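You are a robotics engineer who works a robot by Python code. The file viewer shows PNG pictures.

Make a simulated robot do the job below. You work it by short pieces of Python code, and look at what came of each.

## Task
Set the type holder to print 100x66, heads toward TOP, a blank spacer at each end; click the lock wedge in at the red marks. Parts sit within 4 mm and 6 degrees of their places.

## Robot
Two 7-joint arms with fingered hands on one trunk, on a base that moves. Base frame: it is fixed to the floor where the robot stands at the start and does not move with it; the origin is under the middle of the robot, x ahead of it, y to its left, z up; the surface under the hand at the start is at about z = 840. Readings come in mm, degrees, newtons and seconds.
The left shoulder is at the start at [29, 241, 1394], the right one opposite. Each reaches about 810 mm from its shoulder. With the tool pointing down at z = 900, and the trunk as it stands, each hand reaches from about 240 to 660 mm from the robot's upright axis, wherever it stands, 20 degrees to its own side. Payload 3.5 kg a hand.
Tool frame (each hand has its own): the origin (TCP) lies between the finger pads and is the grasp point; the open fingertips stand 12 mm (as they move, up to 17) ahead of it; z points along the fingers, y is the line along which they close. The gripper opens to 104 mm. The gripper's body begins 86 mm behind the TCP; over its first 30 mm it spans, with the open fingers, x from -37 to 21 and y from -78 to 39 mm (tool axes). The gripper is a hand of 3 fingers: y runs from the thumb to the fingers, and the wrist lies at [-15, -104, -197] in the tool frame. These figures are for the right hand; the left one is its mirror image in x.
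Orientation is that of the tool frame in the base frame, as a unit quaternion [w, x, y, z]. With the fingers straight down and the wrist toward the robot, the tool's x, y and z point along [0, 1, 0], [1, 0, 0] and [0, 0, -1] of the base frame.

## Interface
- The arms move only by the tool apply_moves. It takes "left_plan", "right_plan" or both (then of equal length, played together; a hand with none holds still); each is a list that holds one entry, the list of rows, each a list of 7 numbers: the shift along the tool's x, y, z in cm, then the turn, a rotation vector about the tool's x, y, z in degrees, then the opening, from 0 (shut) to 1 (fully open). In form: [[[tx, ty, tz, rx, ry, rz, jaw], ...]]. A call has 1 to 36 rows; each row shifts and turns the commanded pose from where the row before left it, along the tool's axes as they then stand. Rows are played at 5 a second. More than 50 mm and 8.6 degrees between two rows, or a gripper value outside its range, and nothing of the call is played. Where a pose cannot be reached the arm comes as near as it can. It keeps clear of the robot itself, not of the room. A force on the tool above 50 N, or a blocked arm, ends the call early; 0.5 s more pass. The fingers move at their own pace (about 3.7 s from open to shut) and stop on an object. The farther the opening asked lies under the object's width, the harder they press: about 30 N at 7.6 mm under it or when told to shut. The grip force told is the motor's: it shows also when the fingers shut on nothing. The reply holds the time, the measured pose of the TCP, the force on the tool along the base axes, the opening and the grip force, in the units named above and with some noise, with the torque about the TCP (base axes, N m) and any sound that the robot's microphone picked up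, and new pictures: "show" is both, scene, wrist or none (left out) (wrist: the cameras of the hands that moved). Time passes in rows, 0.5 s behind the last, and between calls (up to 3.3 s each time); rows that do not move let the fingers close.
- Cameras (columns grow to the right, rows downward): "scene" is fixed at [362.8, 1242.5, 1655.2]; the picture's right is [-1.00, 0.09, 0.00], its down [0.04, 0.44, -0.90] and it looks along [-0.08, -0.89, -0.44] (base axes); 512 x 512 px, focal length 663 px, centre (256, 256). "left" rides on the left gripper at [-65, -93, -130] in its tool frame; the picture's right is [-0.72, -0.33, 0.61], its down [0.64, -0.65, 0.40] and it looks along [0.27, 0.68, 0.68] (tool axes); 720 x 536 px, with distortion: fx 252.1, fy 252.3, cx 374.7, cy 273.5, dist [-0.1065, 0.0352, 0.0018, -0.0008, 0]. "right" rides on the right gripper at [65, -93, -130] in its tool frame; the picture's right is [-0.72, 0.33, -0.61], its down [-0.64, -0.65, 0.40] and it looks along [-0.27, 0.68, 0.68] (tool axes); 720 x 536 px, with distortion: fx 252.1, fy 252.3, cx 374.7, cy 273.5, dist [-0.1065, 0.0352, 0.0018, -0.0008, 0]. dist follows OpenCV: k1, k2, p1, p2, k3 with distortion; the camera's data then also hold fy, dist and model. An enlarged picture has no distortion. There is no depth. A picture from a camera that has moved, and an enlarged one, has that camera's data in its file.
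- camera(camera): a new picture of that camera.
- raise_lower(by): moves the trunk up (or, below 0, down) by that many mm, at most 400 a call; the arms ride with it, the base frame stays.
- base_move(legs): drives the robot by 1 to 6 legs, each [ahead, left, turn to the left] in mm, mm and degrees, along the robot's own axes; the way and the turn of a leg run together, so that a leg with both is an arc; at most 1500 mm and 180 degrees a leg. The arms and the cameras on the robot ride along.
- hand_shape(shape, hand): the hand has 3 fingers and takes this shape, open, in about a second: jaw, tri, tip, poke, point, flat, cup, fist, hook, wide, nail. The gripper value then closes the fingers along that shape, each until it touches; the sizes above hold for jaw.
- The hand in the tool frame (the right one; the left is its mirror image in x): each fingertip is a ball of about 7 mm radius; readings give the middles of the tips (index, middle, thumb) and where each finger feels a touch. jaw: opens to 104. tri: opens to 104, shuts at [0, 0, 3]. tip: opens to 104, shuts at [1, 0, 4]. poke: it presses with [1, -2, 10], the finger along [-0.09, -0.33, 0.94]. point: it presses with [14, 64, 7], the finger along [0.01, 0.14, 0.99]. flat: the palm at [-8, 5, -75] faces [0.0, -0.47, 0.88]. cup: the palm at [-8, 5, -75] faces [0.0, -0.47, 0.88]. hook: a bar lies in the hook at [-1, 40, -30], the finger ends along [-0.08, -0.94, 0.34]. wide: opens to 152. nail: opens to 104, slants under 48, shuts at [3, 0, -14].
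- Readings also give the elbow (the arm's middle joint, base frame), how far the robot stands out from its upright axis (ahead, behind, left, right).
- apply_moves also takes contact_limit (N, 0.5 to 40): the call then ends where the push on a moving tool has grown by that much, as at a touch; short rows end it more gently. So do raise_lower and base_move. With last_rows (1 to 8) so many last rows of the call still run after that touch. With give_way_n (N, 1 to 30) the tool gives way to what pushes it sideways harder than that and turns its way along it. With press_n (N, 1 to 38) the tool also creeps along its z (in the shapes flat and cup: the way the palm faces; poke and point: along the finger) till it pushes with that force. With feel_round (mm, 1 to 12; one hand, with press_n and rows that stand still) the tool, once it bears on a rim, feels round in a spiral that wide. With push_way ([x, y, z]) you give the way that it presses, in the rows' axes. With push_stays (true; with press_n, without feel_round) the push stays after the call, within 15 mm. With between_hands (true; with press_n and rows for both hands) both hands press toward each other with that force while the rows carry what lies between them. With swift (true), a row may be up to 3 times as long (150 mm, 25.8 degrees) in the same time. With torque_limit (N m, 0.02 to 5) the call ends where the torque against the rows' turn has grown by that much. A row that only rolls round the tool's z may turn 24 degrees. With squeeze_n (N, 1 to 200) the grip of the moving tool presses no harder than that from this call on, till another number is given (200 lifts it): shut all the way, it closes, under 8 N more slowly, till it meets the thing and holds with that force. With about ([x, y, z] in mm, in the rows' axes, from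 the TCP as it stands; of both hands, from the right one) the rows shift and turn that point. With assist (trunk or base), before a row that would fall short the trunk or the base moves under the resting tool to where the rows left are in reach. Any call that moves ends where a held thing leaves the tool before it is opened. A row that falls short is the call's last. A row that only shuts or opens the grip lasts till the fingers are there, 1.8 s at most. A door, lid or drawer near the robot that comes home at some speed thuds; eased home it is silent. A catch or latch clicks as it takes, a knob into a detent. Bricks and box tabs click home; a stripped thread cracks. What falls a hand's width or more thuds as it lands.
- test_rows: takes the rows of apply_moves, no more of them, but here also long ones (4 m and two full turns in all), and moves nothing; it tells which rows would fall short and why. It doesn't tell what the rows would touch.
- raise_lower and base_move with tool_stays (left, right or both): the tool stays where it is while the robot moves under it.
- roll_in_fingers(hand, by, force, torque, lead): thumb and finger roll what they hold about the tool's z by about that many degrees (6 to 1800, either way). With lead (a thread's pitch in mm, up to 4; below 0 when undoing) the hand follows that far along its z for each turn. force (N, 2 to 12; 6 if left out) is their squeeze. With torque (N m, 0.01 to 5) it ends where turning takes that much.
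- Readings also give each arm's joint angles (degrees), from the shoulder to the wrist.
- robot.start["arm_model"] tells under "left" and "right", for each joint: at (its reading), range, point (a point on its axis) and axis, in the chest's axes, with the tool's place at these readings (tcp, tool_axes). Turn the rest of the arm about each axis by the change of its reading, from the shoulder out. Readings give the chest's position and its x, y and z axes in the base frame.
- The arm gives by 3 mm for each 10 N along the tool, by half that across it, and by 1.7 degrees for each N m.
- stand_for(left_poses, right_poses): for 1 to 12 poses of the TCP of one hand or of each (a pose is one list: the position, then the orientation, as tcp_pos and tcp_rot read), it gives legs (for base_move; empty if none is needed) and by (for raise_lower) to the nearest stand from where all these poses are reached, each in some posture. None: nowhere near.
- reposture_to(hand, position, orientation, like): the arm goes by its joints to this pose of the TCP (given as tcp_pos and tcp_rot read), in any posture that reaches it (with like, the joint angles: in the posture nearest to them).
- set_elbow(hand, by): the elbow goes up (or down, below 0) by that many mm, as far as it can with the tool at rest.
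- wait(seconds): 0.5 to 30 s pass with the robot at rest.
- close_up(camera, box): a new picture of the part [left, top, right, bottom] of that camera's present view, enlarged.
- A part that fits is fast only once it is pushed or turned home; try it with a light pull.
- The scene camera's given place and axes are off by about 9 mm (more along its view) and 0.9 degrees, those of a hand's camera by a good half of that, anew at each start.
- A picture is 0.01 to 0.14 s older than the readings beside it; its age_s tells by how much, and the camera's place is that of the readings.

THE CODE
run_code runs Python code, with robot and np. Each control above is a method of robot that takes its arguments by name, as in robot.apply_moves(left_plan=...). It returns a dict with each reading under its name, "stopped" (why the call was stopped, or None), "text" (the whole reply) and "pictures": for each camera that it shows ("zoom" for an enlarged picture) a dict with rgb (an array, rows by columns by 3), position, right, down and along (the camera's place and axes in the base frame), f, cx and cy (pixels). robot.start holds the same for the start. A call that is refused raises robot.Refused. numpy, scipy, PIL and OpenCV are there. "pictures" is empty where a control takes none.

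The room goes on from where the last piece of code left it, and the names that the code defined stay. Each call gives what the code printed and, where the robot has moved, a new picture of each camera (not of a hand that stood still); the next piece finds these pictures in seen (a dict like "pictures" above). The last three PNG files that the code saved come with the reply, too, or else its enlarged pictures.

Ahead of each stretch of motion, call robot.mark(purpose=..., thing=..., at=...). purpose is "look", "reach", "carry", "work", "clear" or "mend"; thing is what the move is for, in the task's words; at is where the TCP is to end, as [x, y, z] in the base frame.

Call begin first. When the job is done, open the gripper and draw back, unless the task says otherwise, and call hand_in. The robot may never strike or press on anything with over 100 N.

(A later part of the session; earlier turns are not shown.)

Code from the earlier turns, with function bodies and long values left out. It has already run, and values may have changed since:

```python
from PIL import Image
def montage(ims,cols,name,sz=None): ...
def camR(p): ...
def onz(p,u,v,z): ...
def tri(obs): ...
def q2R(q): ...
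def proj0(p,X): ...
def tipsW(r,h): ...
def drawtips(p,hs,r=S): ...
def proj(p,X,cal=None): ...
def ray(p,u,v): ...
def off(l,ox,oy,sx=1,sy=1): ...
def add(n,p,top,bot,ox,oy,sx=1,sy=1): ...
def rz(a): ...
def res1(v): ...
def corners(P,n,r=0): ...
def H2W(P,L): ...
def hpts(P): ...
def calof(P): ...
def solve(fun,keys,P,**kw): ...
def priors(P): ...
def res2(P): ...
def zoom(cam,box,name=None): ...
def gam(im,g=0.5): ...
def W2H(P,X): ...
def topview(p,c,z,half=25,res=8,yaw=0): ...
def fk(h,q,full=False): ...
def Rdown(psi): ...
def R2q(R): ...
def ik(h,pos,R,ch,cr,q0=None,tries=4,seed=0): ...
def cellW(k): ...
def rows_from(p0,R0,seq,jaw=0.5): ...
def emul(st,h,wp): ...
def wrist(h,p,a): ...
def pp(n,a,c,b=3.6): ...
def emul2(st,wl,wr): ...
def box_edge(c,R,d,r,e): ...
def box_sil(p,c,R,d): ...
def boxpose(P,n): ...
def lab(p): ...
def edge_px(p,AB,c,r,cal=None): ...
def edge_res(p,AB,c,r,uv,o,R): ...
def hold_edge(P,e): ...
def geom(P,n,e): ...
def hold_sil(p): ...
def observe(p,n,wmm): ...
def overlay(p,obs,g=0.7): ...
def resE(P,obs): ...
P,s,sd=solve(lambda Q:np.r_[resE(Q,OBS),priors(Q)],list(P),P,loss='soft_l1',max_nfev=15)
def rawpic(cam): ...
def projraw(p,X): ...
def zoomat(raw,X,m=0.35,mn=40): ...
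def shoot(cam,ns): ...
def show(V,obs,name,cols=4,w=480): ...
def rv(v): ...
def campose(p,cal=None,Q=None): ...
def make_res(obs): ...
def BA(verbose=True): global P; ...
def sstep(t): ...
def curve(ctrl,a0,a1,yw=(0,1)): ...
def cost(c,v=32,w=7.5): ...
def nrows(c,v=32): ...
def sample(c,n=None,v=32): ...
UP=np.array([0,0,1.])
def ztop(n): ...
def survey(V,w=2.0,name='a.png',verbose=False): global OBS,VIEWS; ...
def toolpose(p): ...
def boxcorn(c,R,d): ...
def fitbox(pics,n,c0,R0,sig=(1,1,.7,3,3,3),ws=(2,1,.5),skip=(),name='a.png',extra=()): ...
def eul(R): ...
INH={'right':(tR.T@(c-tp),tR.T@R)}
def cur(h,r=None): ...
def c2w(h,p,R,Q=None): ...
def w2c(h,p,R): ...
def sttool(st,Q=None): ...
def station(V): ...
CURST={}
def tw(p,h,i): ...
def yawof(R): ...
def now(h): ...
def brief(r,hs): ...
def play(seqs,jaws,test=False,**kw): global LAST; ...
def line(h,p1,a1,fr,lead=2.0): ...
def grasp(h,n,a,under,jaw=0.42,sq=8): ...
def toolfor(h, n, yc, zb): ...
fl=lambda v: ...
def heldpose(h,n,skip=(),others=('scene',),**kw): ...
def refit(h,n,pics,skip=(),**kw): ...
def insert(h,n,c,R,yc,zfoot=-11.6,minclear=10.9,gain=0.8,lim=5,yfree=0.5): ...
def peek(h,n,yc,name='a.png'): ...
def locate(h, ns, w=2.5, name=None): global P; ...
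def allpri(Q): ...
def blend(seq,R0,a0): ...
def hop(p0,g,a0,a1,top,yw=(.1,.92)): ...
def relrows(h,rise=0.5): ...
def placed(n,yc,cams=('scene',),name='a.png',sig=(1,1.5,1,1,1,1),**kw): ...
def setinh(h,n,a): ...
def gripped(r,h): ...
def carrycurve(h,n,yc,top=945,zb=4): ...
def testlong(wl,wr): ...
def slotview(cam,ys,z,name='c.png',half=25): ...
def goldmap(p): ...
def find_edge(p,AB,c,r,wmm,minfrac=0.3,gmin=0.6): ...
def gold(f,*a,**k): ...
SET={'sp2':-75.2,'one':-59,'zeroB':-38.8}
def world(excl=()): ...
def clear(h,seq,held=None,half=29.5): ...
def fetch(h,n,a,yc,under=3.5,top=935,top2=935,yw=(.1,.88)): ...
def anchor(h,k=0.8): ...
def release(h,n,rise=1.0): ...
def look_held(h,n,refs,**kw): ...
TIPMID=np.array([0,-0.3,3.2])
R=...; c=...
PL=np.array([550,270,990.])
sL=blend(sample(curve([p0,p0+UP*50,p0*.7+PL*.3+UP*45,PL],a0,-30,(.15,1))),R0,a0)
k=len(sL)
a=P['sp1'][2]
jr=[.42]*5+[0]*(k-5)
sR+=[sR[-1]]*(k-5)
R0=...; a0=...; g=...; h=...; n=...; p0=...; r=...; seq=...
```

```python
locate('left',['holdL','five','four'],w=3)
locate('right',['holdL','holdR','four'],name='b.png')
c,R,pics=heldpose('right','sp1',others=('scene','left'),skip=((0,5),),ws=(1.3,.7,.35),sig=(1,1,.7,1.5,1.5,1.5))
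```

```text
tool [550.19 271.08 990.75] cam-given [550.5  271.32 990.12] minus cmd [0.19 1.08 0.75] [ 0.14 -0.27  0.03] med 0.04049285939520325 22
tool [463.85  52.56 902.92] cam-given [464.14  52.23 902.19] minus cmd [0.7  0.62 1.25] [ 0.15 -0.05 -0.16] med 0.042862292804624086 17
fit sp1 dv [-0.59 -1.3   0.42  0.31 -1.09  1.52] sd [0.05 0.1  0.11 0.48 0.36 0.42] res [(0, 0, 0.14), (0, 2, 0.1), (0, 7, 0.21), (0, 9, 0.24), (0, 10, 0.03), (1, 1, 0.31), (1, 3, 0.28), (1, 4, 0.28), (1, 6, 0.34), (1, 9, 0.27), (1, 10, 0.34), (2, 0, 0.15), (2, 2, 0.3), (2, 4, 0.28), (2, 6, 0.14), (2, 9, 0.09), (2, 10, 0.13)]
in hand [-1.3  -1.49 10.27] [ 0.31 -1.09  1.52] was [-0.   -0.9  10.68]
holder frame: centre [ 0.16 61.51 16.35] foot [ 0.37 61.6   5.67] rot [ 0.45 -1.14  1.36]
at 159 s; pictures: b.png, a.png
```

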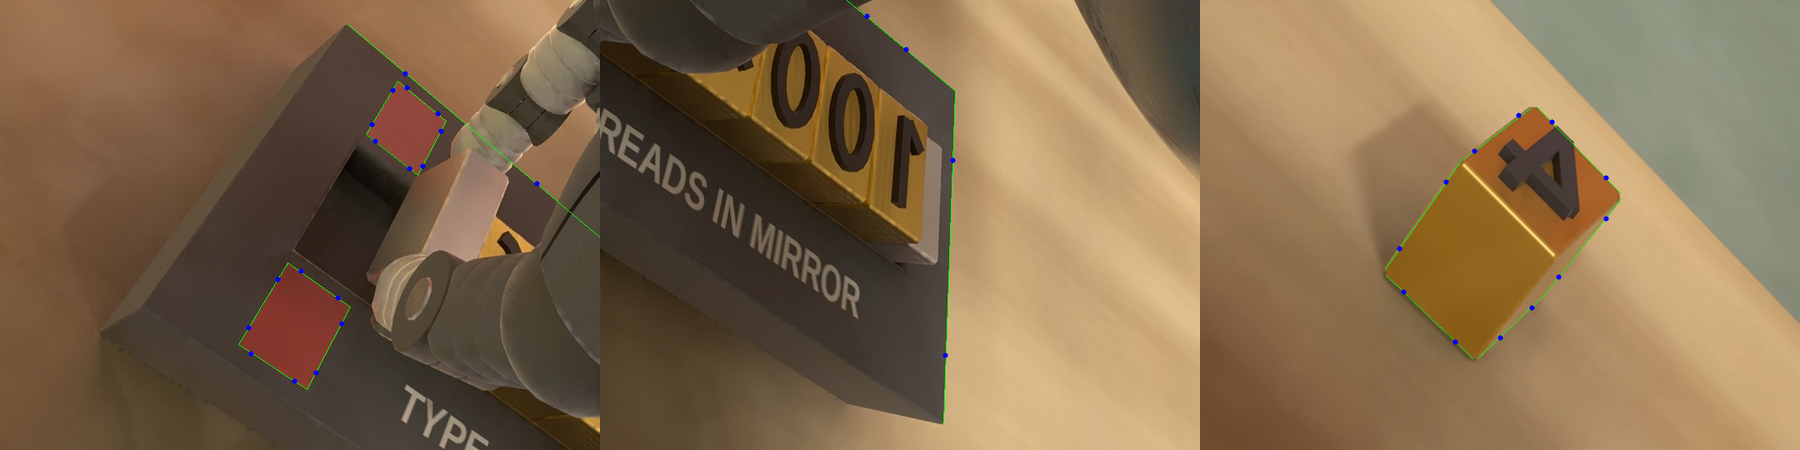

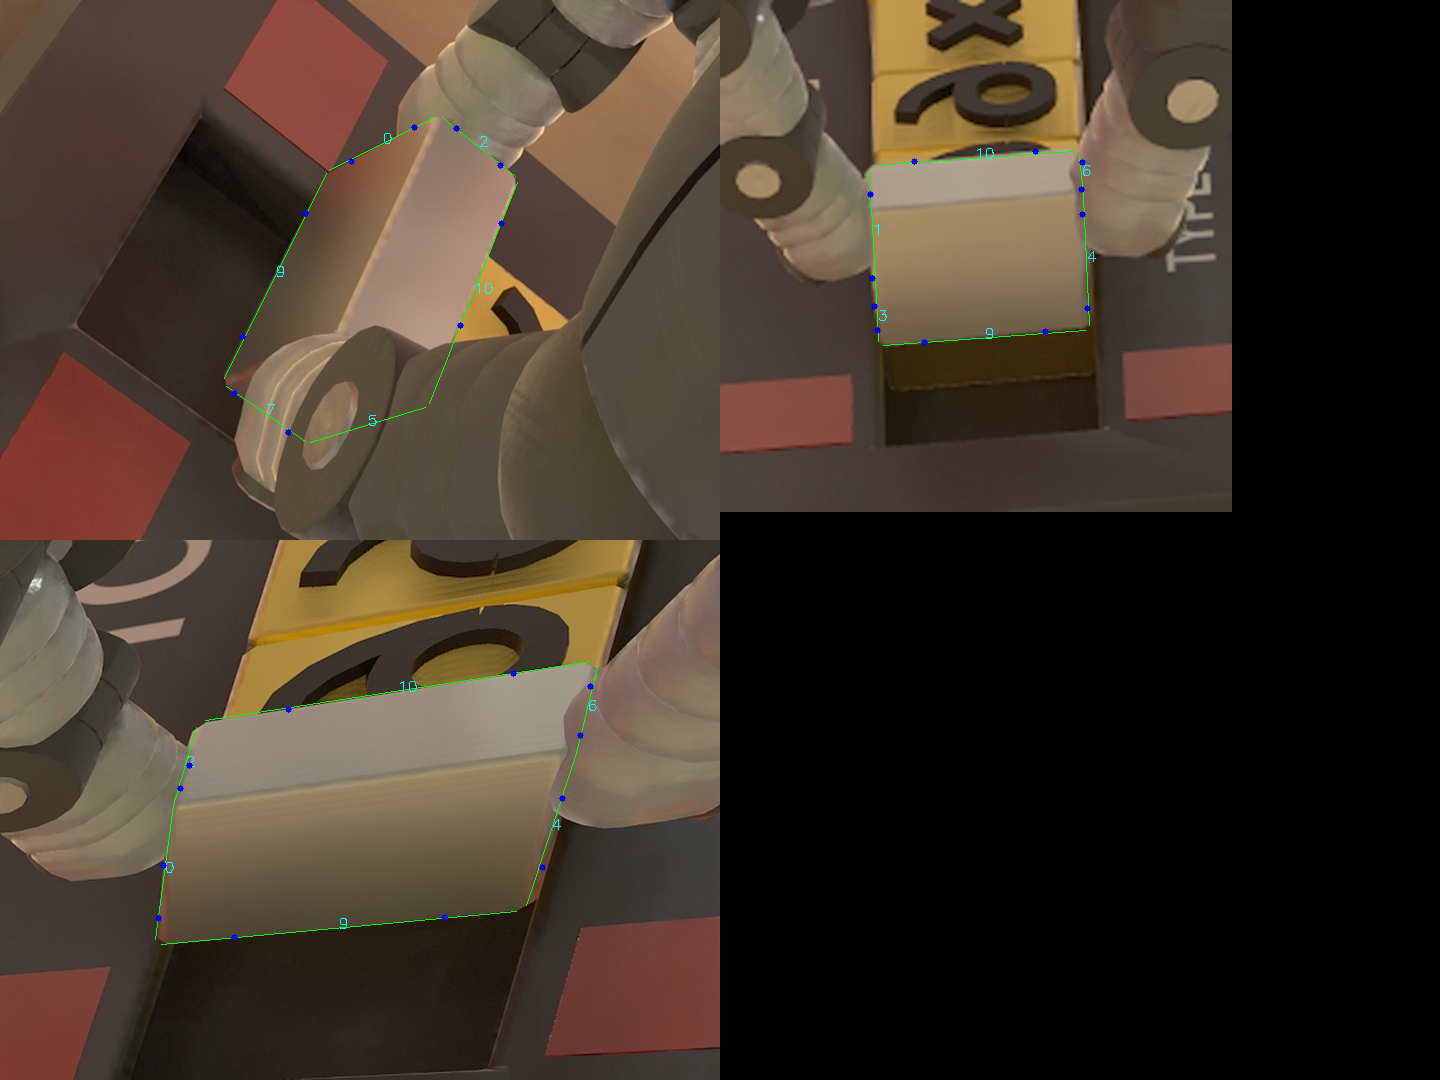

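```python
INH['right']=(np.array([-1.3,-1.49,10.27]),sttool(CURST['right'])[1].T@R)
r=insert('right','sp1',c,R,57.7,minclear=13.2,yfree=1.5)
locate('right',['holdL','holdR','four'])
locate('left',['holdL','five','four'],w=3)
c,R,pics=heldpose('right','sp1',others=('scene','left'),skip=((0,5),(0,7),(1,9)),ws=(1,.6,.35),sig=(1,1,.7,1.5,1.5,1.5))
```

```text
foot to -7.7490935578390925 tcp [463.34  48.16 888.24]
t 160.8 stopped: None
   right_tcp_pos: [464.8, 49.1, 889.9]
   right_wrist_force: [0.4, 2.0, 3.3]
   right_moment: [0.02, 0.0, 0.04]
   right_opening: 20.1
   right_gripper_force: 7.8
   right_fingertips: [[0.0, 16.6, 3.6], [-8.0, -2.6, -57.7], [-0.7, -20.7, 2.7]]
   right_touch: [[0.7, 14.3, 5.8], -, [0.7, -16.4, 2.6]]
   right_joint angles: [47.7, -5.7, -93.5, 90.5, 8.5, -94.3, 92.0]
   right_elbow: [380.5, -248.5, 1097.7]
  * right joints allow a turn about the tool's z of: [20.0, -80.0]
  * chest position: [150.4, -66.8, 1313.7]
   right yaw 2.59 tilt [-0.72 -0.42] read-cmd [1.46 0.94 1.66]
tool [464.09  48.88 889.41] cam-given [464.15  48.35 889.16] minus cmd [0.75 0.72 1.17] [-0.05 -0.15  0.15] med 0.032362706604513014 17
tool [550.2  271.31 991.11] cam-given [550.36 271.45 990.28] minus cmd [0.2  1.31 1.11] [ 0.15 -0.27  0.03] med 0.044104475977840014 22
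fit sp1 dv [-0.3   0.45  0.47 -0.18  0.99 -0.78] sd [0.05 0.07 0.09 0.38 0.26 0.32] res [(0, 0, 0.05), (0, 2, 0.02), (0, 9, 0.1), (0, 10, 0.06), (1, 0, 0.24), (1, 2, 0.1), (1, 5, 0.15), (1, 7, 0.27), (1, 10, 0.18), (2, 0, 0.25), (2, 2, 0.13), (2, 7, 0.09), (2, 9, 0.12), (2, 10, 0.11)]
in hand [-0.86 -1.81  9.8 ] [ 0.12 -0.1   0.74] was [-1.3  -1.49 10.27]
holder frame: centre [-0.31 58.18  3.34] foot [-0.44 58.13 -7.35] rot [-0.29  0.67 -0.2 ]
at 161 s; pictures: scene, right, a.png
```

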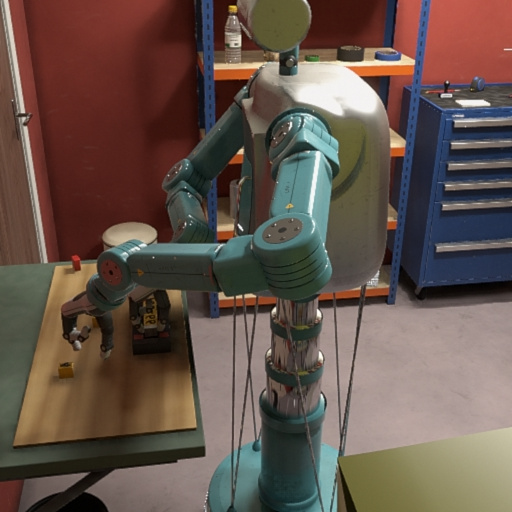

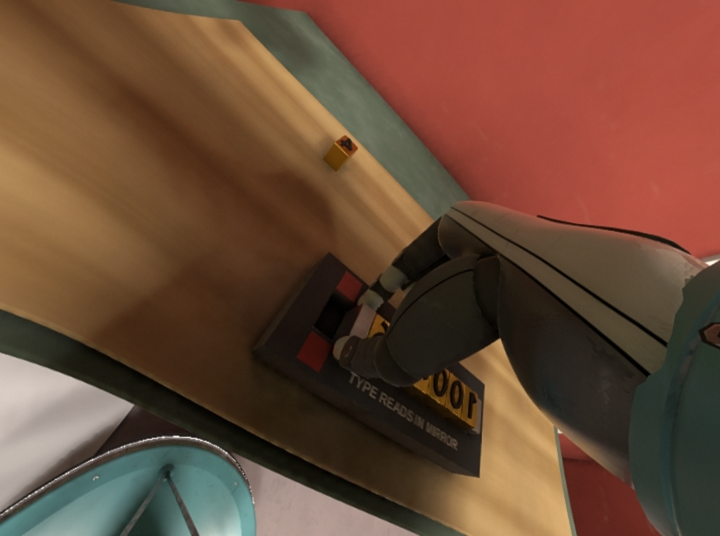

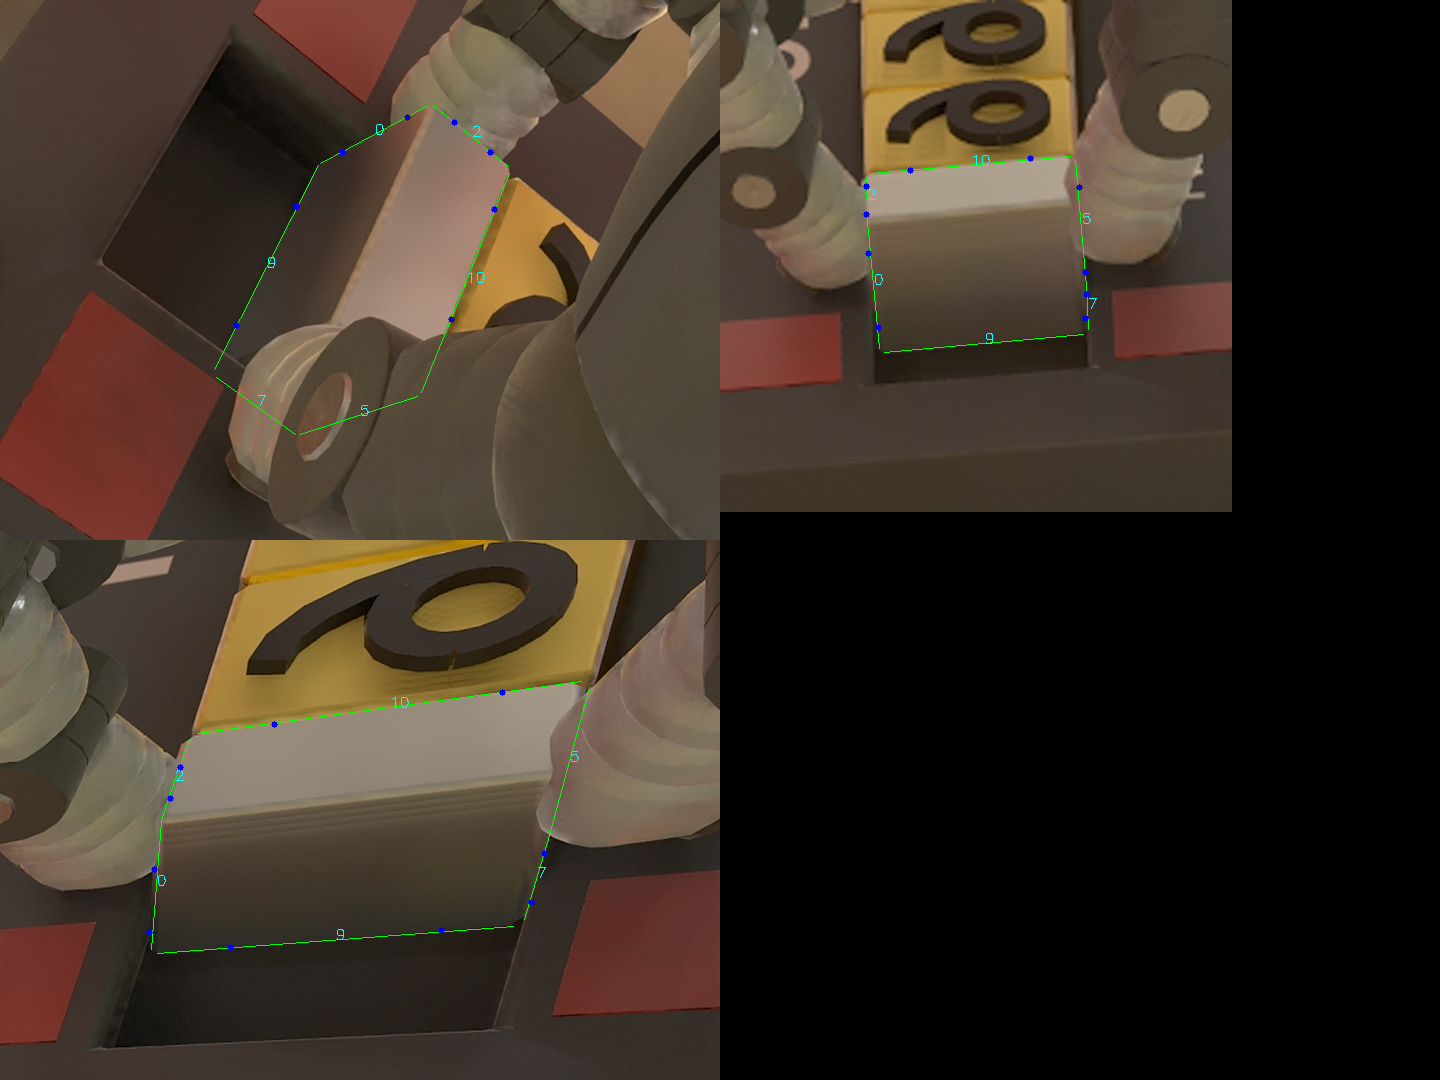

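```python
anchor('right',.7)
r=release('right','sp1',1.5)
locate('right',['holdL','holdR','four'])
locate('left',['holdL','five','four'],w=3)
placed('sp1',58.2,cams=('right','scene','left'),skip=((0,5),(0,7),(1,9),(2,7),(2,5)),ws=(1.5,.7,.4))
```

```text
t 162.7 stopped: None
   right_tcp_pos: [465.2, 48.9, 889.7]
   right_wrist_force: [-0.6, -0.1, 0.4]
   right_moment: [0.0, -0.01, 0.0]
   right_opening: 40.5
   right_gripper_force: 0.1
   right_fingertips: [[1.3, 27.0, 2.8], [-8.7, -4.3, -50.0], [0.1, -22.2, 2.2]]
   right_touch: [-, -, [1.5, -15.3, 1.5]]
   right_joint angles: [47.7, -5.7, -93.4, 90.6, 8.5, -94.5, 91.9]
   right_elbow: [378.2, -250.6, 1096.3]
  * right joints allow a turn about the tool's z of: [20.0, -80.0]
  * chest position: [150.5, -67.0, 1313.6]
   right yaw 2.59 tilt [-0.96 -0.35] read-cmd [ 1.34  0.24 -0.86]
tool [463.39  48.08 889.26] cam-given [463.73  47.64 889.11] minus cmd [-0.47 -0.58 -1.3 ] [-0.1   0.01  0.04] med 0.02360838539367219 17
tool [550.04 271.15 991.21] cam-given [550.36 271.35 990.37] minus cmd [0.04 1.15 1.21] [ 0.16 -0.29  0.05] med 0.0419785132146372 22
fit sp1 dv [ 0.28  0.07  0.33 -0.23  0.98 -0.63] sd [0.06 0.09 0.12 0.44 0.35 0.35] res [(0, 0, 0.1), (0, 2, 0.1), (0, 9, 0.12), (0, 10, 0.15), (1, 0, 0.19), (1, 2, 0.12), (1, 5, 0.26), (1, 7, 0.29), (1, 10, 0.19), (2, 0, 0.11), (2, 2, 0.06), (2, 9, 0.16), (2, 10, 0.03)]
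holder frame: centre [ 0.28 58.27 -0.99] foot [  0.1   58.23 -11.67] rot [-0.23  0.98 -0.63]
at 163 s; pictures: scene, right, a.png
```

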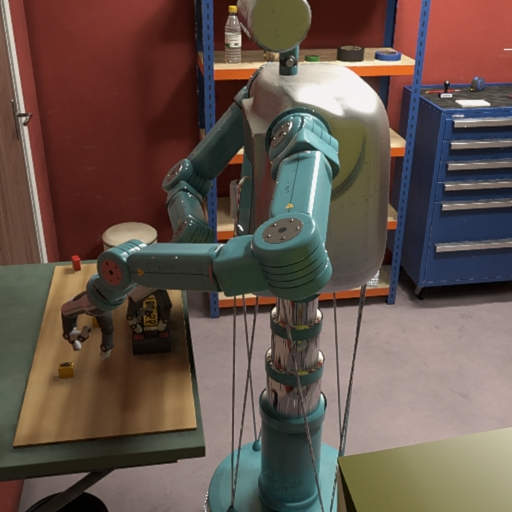

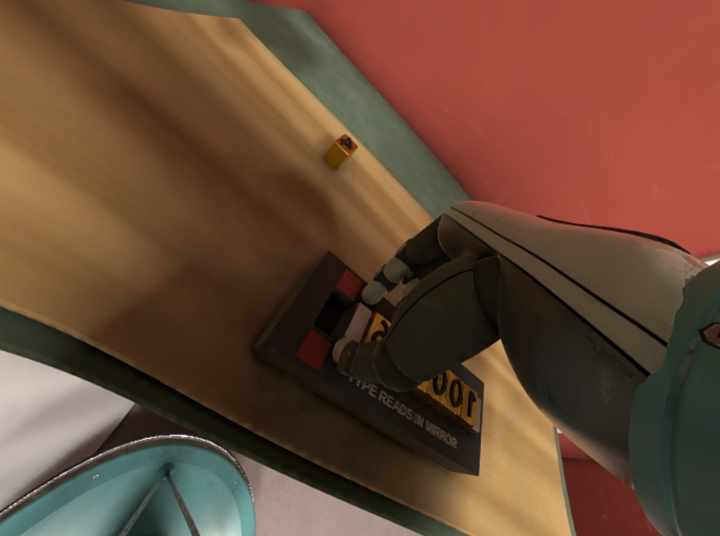

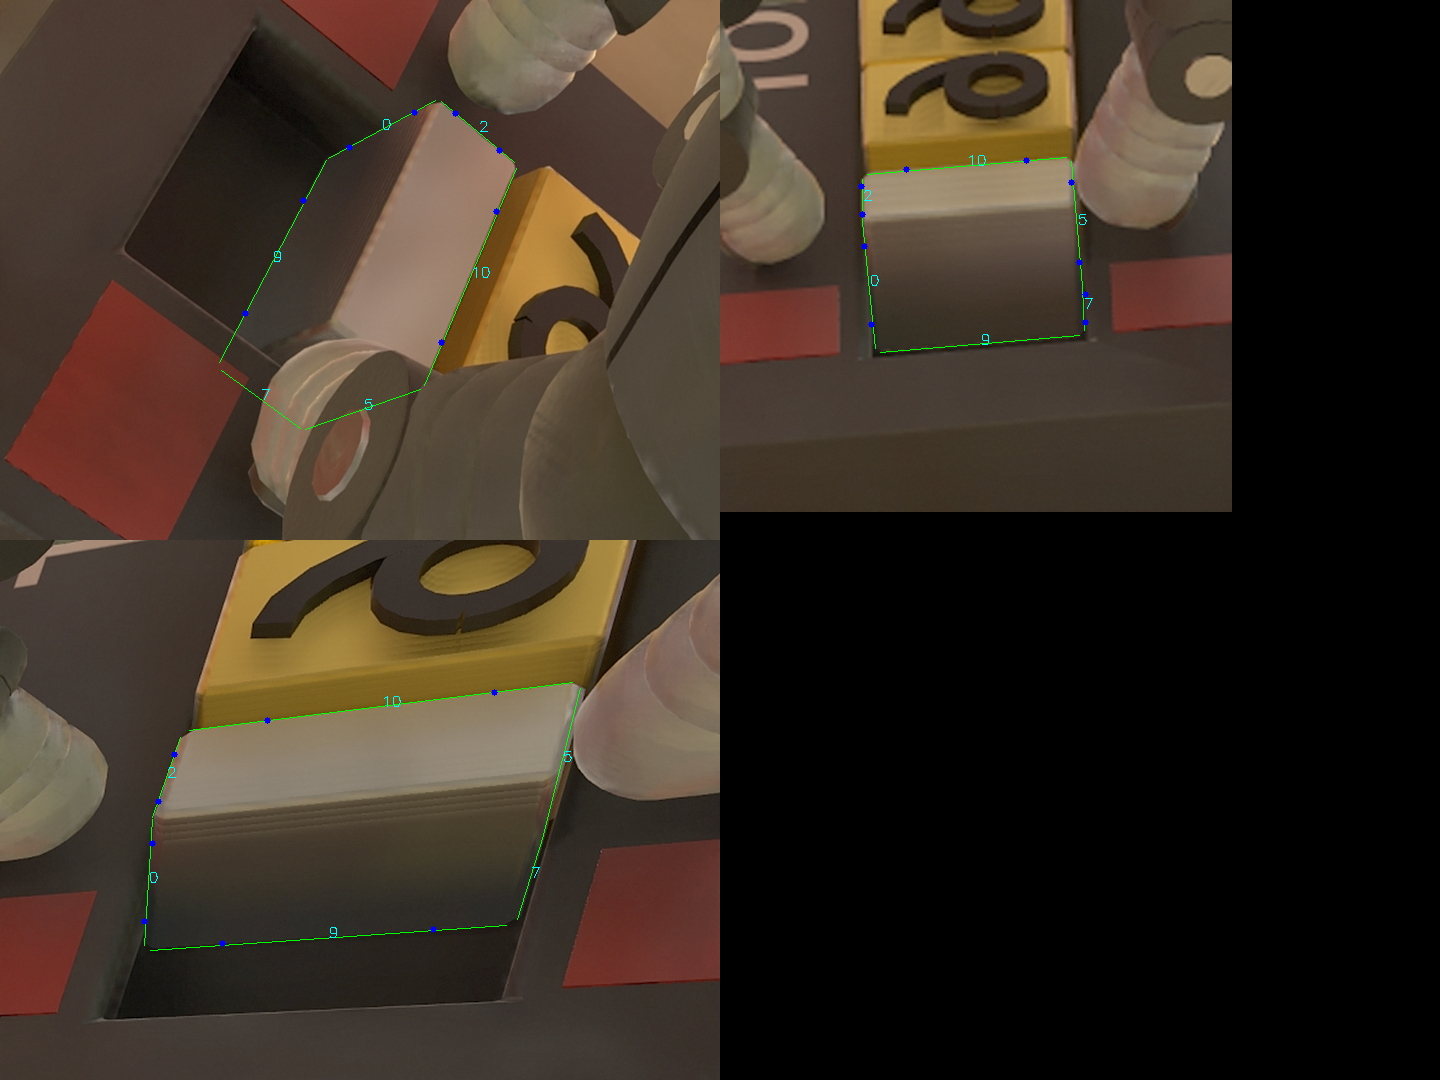

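```python
SET['sp1']=58.25;anchor('right',.7)
h='right';n='wedge';a=P[n][2]
p0,R0,a0=now(h);g=np.r_[P[n][:2],ztop(n)+22]
m=lambda f,z:np.r_[(p0*(1-f)+g*f)[:2],z]
seq=blend(sample(curve([p0,p0+[-3,0,25],p0+[0,0,52],m(.25,945),m(.8,940),g+UP*22,g],a0,a,(.12,.92)),v=34),R0,a0);print(len(seq))
if clear(h,seq)>0:
    robot.mark(purpose='reach',thing='lock wedge',at=fl(g-UP*25))
    r=play({h:seq},{h:.46})
    if r:
        locate('right',['wedge'],name='b.png')
        placed('sp1',58.2,cams=('scene','left'),skip=((0,9),(1,7)),ws=(1.5,.7,.4))
```

```text
18
clearance {'hold': 1.5, 'sixR': 24.2, 'sixL': 9.9, 'sp1': 8.0, 'wedge': 17.6}
t 167.1 stopped: None
   right_tcp_pos: [673.4, -309.6, 905.1]
   right_wrist_force: [0.3, 0.7, 0.6]
   right_moment: [0.03, -0.04, 0.0]
   right_opening: 46.5
   right_gripper_force: 0.1
   right_fingertips: [[-1.1, 31.1, 3.9], [-8.8, -3.8, -46.7], [-0.3, -32.6, 2.4]]
   right_joint angles: [52.5, 21.0, -62.5, 72.2, 16.2, -98.8, 106.7]
   right_elbow: [397.1, -390.9, 1132.9]
  * right joints allow a turn about the tool's z of: [40.0, -100.0]
  * chest position: [150.5, -66.9, 1313.7]
   right yaw -65.87 tilt [-0.25  0.06] read-cmd [1.02 0.18 1.15]
tool [ 673.11 -310.35  902.56] cam-given [ 673.9  -310.27  902.62] minus cmd [ 0.73 -0.56 -1.39] [-0.04  0.23  0.06] med 0.07012534512457236 6
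fit sp1 dv [ 0.31  0.05  0.48 -0.68  0.59 -0.38] sd [0.06 0.29 0.29 0.78 0.5  0.56] res [(0, 0, 0.15), (0, 2, 0.18), (0, 5, 0.33), (0, 7, 0.38), (0, 10, 0.14), (1, 0, 0.29), (1, 2, 0.22), (1, 5, 0.18), (1, 9, 0.05), (1, 10, 0.14)]
holder frame: centre [ 0.31 58.25 -0.83] foot [  0.2   58.12 -11.51] rot [-0.68  0.59 -0.38]
at 167 s; pictures: scene, right, b.png, a.png
```

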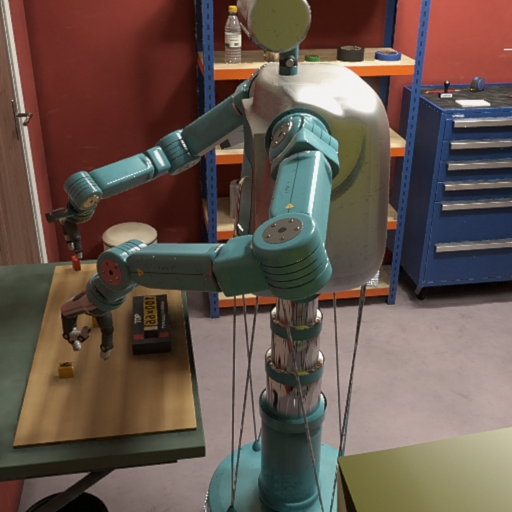

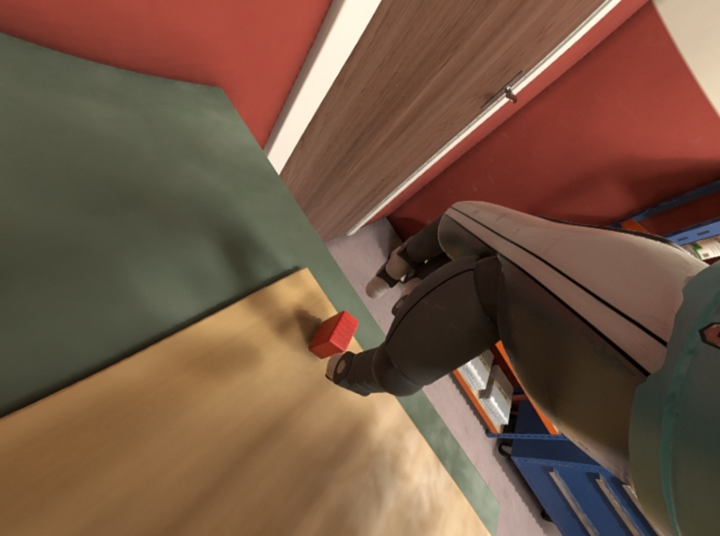

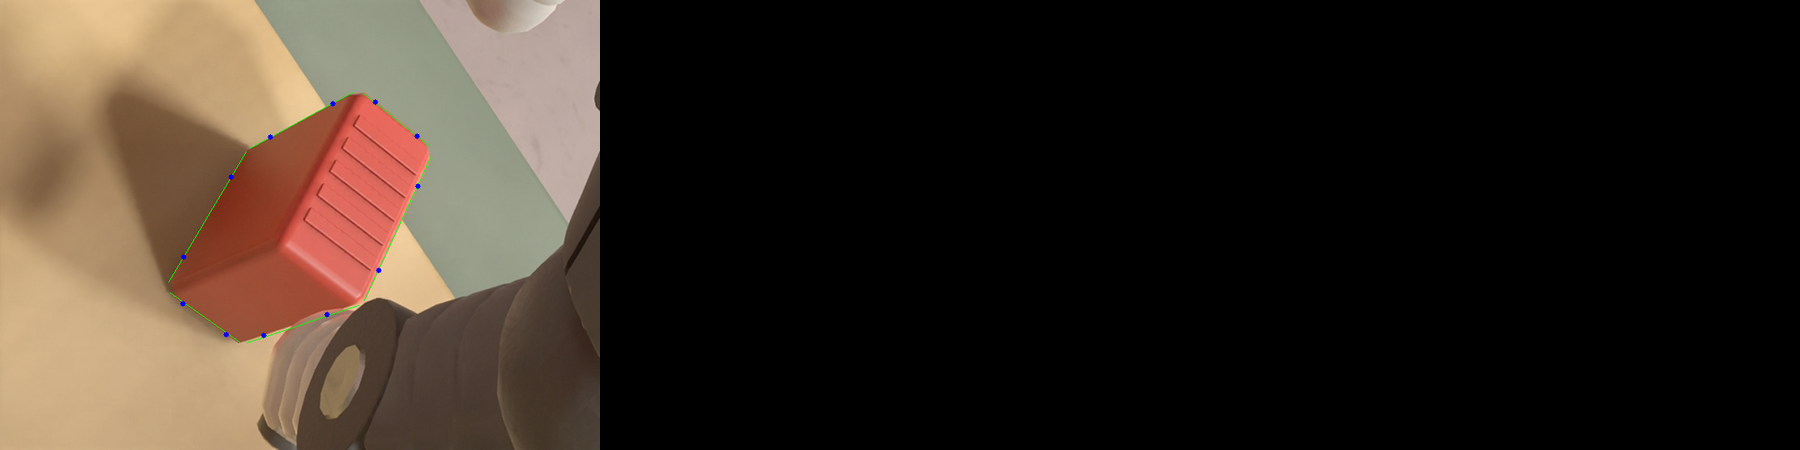

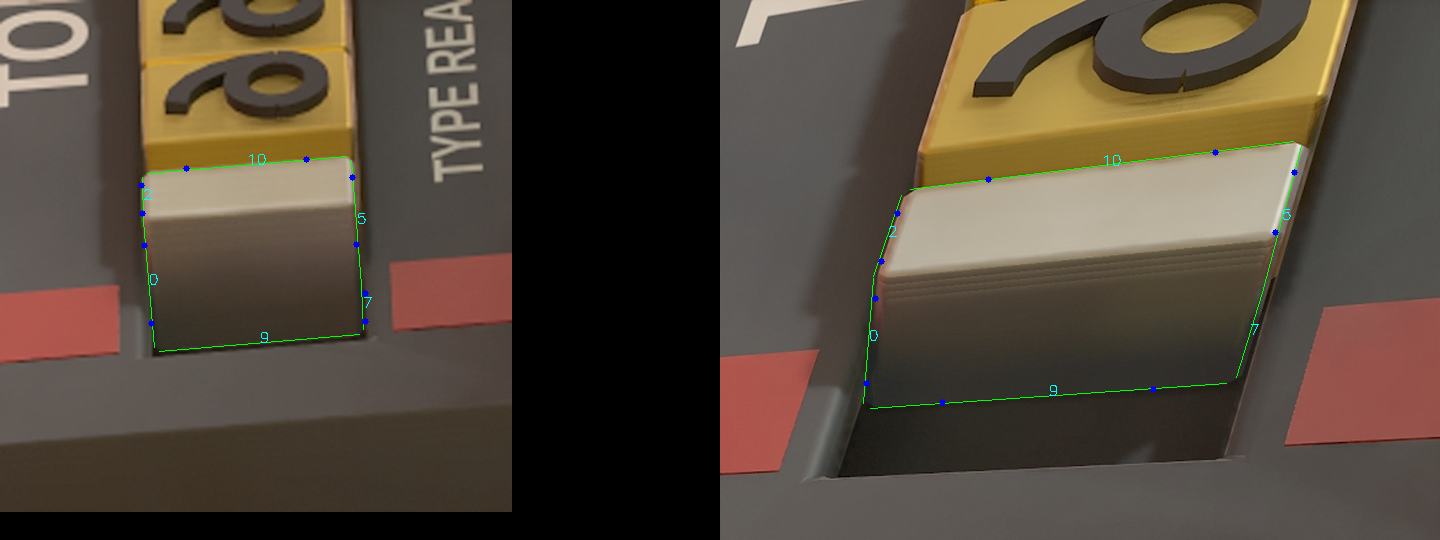

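```python
anchor('right',.4);TIPMID=np.array([0.3,-0.8,3.2])
r=grasp('right','wedge',a,5.5,jaw=0.42)
if gripped(r,'right'):
    setinh(h,n,a);ft=np.array(r[h+'_fingertips']);INH[h][0][1]=(ft[0,1]+ft[2,1])/2*.6+.4
    p0,R0,a0=now(h);g,a1=toolfor(h,n,73.0,13)
    m=lambda f,z:np.r_[(p0*(1-f)+g*f)[:2],z]
    seq=sample(curve([p0,p0+UP*40,m(.2,952),m(.75,957),m(1,955),g+UP*15,g],a0,a1,(.08,.85)),v=32)
    if clear(h,seq,n)>3:
        robot.mark(purpose='carry',thing='lock wedge',at=fl(g-UP*24))
        r=play({h:seq},{h:0},squeeze_n=20)
        if r:
            locate('left',['holdL','five','four'],w=3)
            locate('right',['holdL','holdR','four'],name='b.png')
            c,R,pics=heldpose('right','wedge',others=('scene','left'),skip=((0,5),),ws=(2,1,.4),sig=(1,1,1,2,2,2))
```

```text
t 170.2 stopped: None
   right_tcp_pos: [672.3, -310.6, 879.0]
   right_wrist_force: [-0.8, -0.6, -0.1]
   right_mean force: [0.01, -0.04, 0.16]
   right_moment: [-0.03, 0.0, -0.02]
   right_opening: 24.0
   right_gripper_force: 7.8
   right_fingertips: [[0.6, 16.5, 3.7], [-8.8, -4.2, -53.9], [-0.1, -22.0, 2.9]]
   right_touch: [[0.5, 12.0, 3.2], -, [0.3, -16.3, 3.1]]
   right_joint angles: [50.9, 19.8, -62.9, 68.4, 14.8, -95.1, 107.3]
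   right_elbow: [395.6, -386.9, 1122.8]
  * right joints allow a turn about the tool's z of: [40.0, -100.0]
  * chest position: [150.5, -67.0, 1313.7]
   right yaw -65.87 tilt [-0.25  0.06] read-cmd [-0.13  0.03 -0.65]
clearance {'hold': 13.0, 'sixL': 14.2, 'sp1': 3.8}
t 174.5 stopped: None
   right_tcp_pos: [462.7, 63.2, 920.4]
   right_wrist_force: [0.7, -0.1, 0.6]
   right_moment: [0.01, -0.01, 0.02]
   right_opening: 21.4
   right_gripper_force: 20.4
   right_fingertips: [[0.2, 16.3, 4.1], [-8.6, -3.3, -57.8], [-0.5, -20.5, 2.5]]
   right_touch: [[0.3, 12.7, 4.1], -, [0.6, -15.7, 2.5]]
   right_joint angles: [49.0, -8.0, -91.4, 92.5, 9.0, -98.0, 90.5]
   right_elbow: [378.7, -239.3, 1107.5]
  * right joints allow a turn about the tool's z of: [20.0, -90.0]
  * chest position: [150.5, -66.9, 1313.7]
   right yaw 3.24 tilt [-0.    0.16] read-cmd [-0.13  0.76  0.07]
tool [550.32 271.09 990.81] cam-given [550.45 271.33 990.26] minus cmd [0.32 1.09 0.81] [ 0.12 -0.27  0.02] med 0.04703010268480521 22
tool [462.62  63.65 920.33] cam-given [462.87  63.74 919.79] minus cmd [-0.21  1.21  0.  ] [ 0.12 -0.08 -0.37] med 0.054445420283638406 16
fit wedge dv [-0.46  1.62  2.6  -0.92  1.74 -2.01] sd [0.05 0.1  0.14 0.37 0.23 0.44] res [(0, 0, 0.26), (0, 2, 0.38), (0, 7, 0.26), (0, 9, 0.27), (0, 10, 0.15), (1, 0, 0.49), (1, 2, 0.3), (1, 5, 0.38), (1, 7, 0.22), (1, 9, 0.13), (1, 10, 0.31), (2, 0, 0.35), (2, 2, 0.14), (2, 5, 0.2), (2, 7, 0.28), (2, 9, 0.27), (2, 10, 0.37)]
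in hand [ 1.92 -1.71 11.76] [-0.92  1.74 -2.01] was [ 0.3  -1.25 14.36]
holder frame: centre [-0.57 75.87 32.27] foot [-1.05 75.65 15.62] rot [-0.79  1.67 -2.39]
at 175 s; pictures: scene, right, b.png, a.png
```

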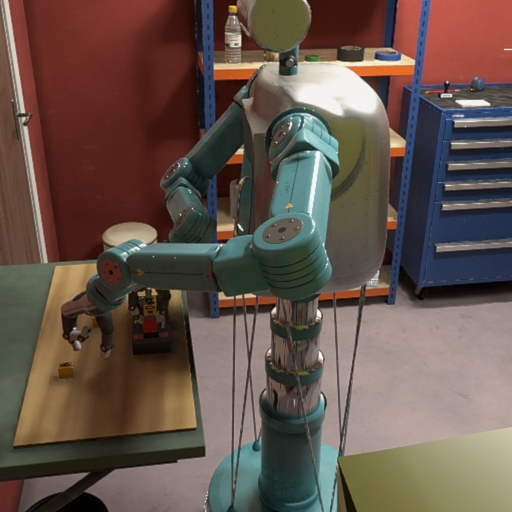

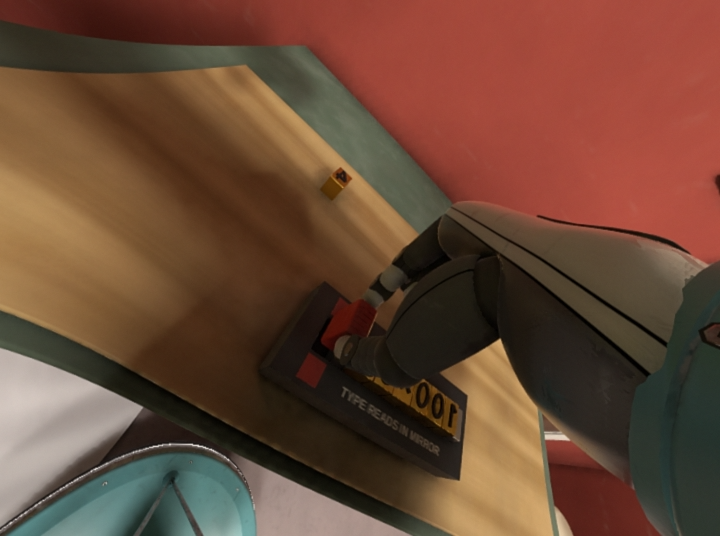

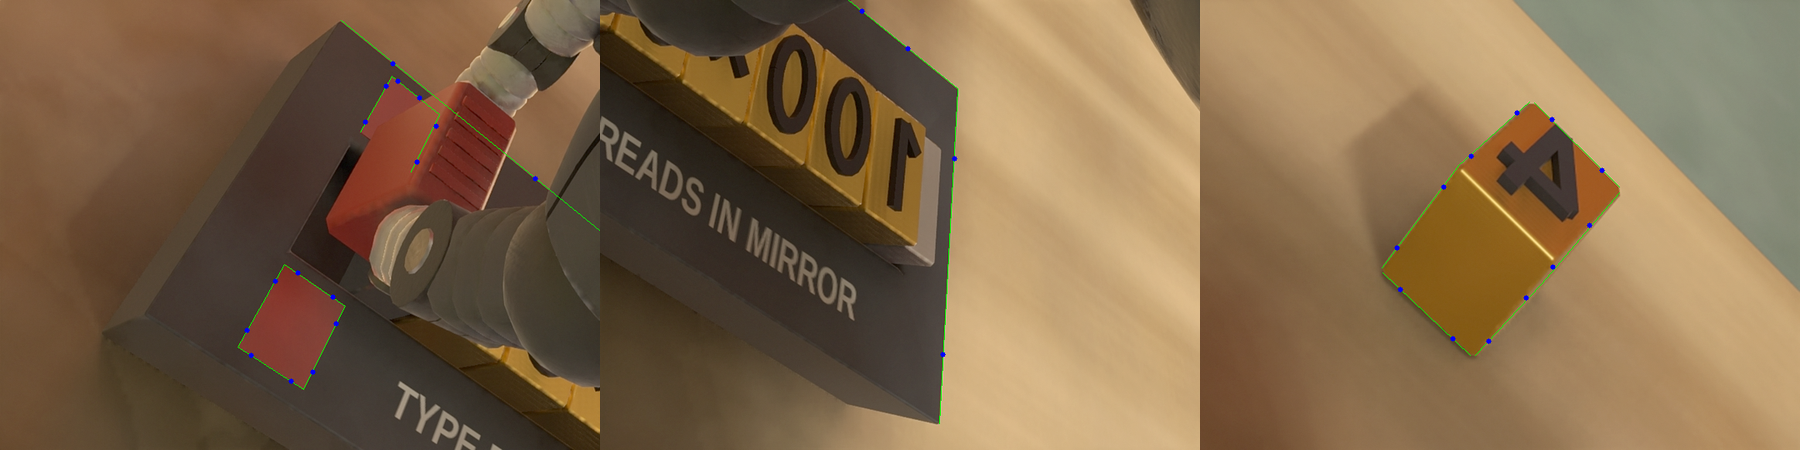

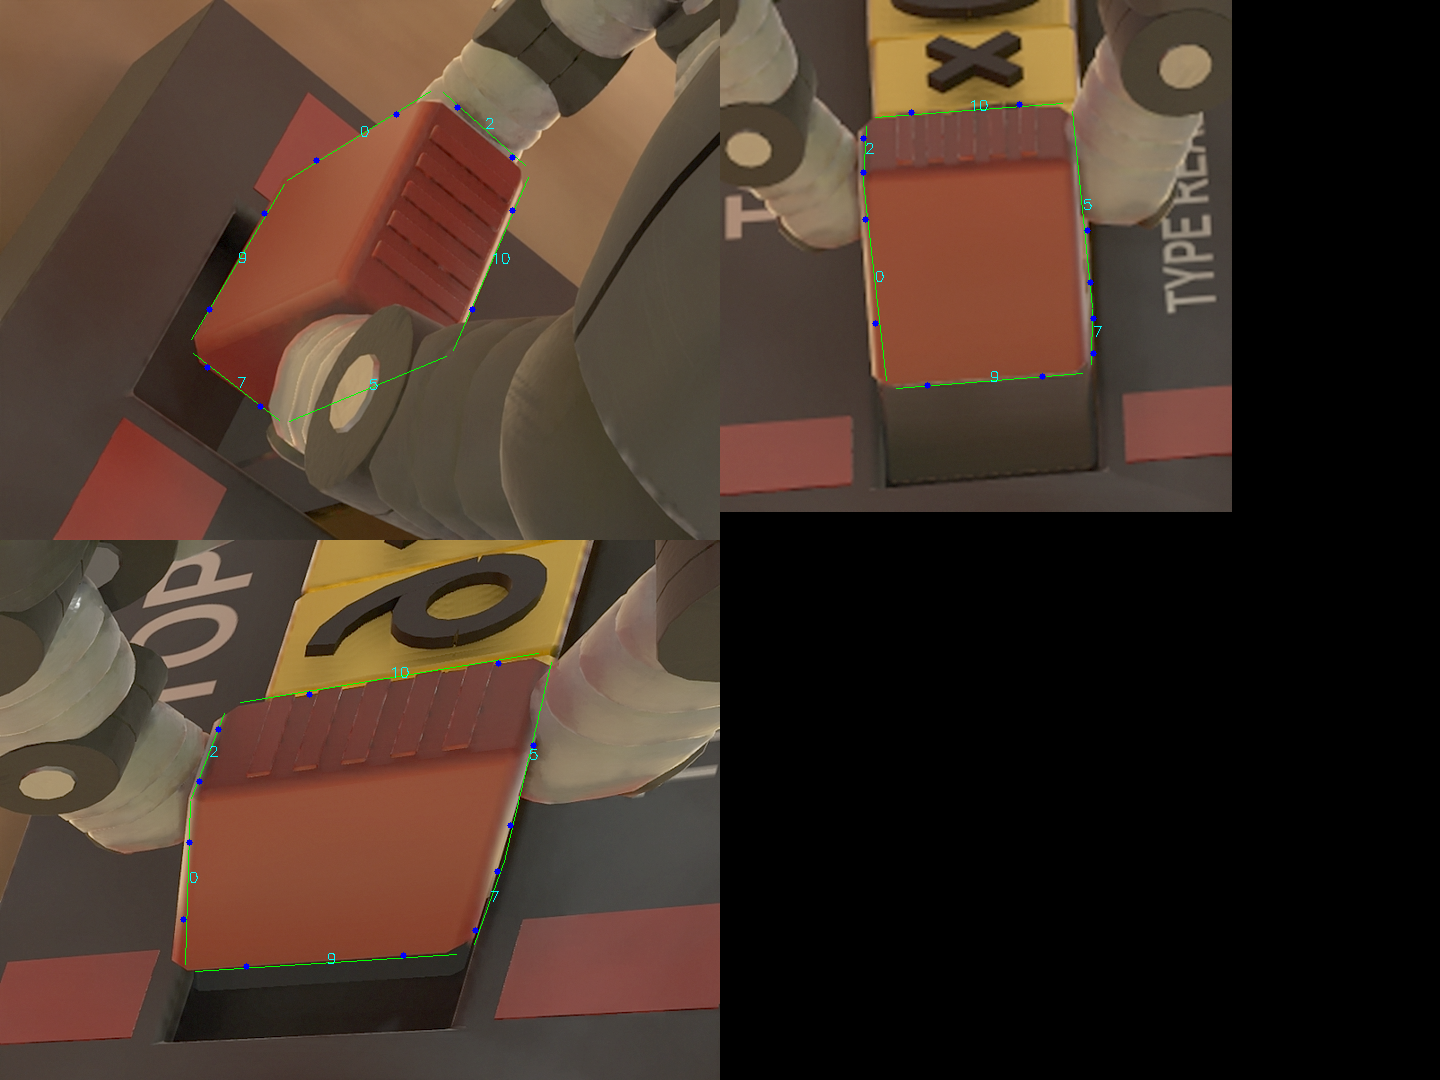

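```python
Image.fromarray(gam(pics[0]['rgb'],.7)).crop((150,60,570,450)).resize((1050,975),Image.LANCZOS).save('a.png')
Image.fromarray(gam(pics[1]['rgb'],.7)).crop((90,80,440,510)).resize((875,1075),Image.LANCZOS).save('b.png')
Image.fromarray(gam(pics[2]['rgb'],.7)).crop((130,90,590,520)).resize((1150,1075),Image.LANCZOS).save('c.png')
```

```text
at 175 s; pictures: a.png, b.png, c.png
```

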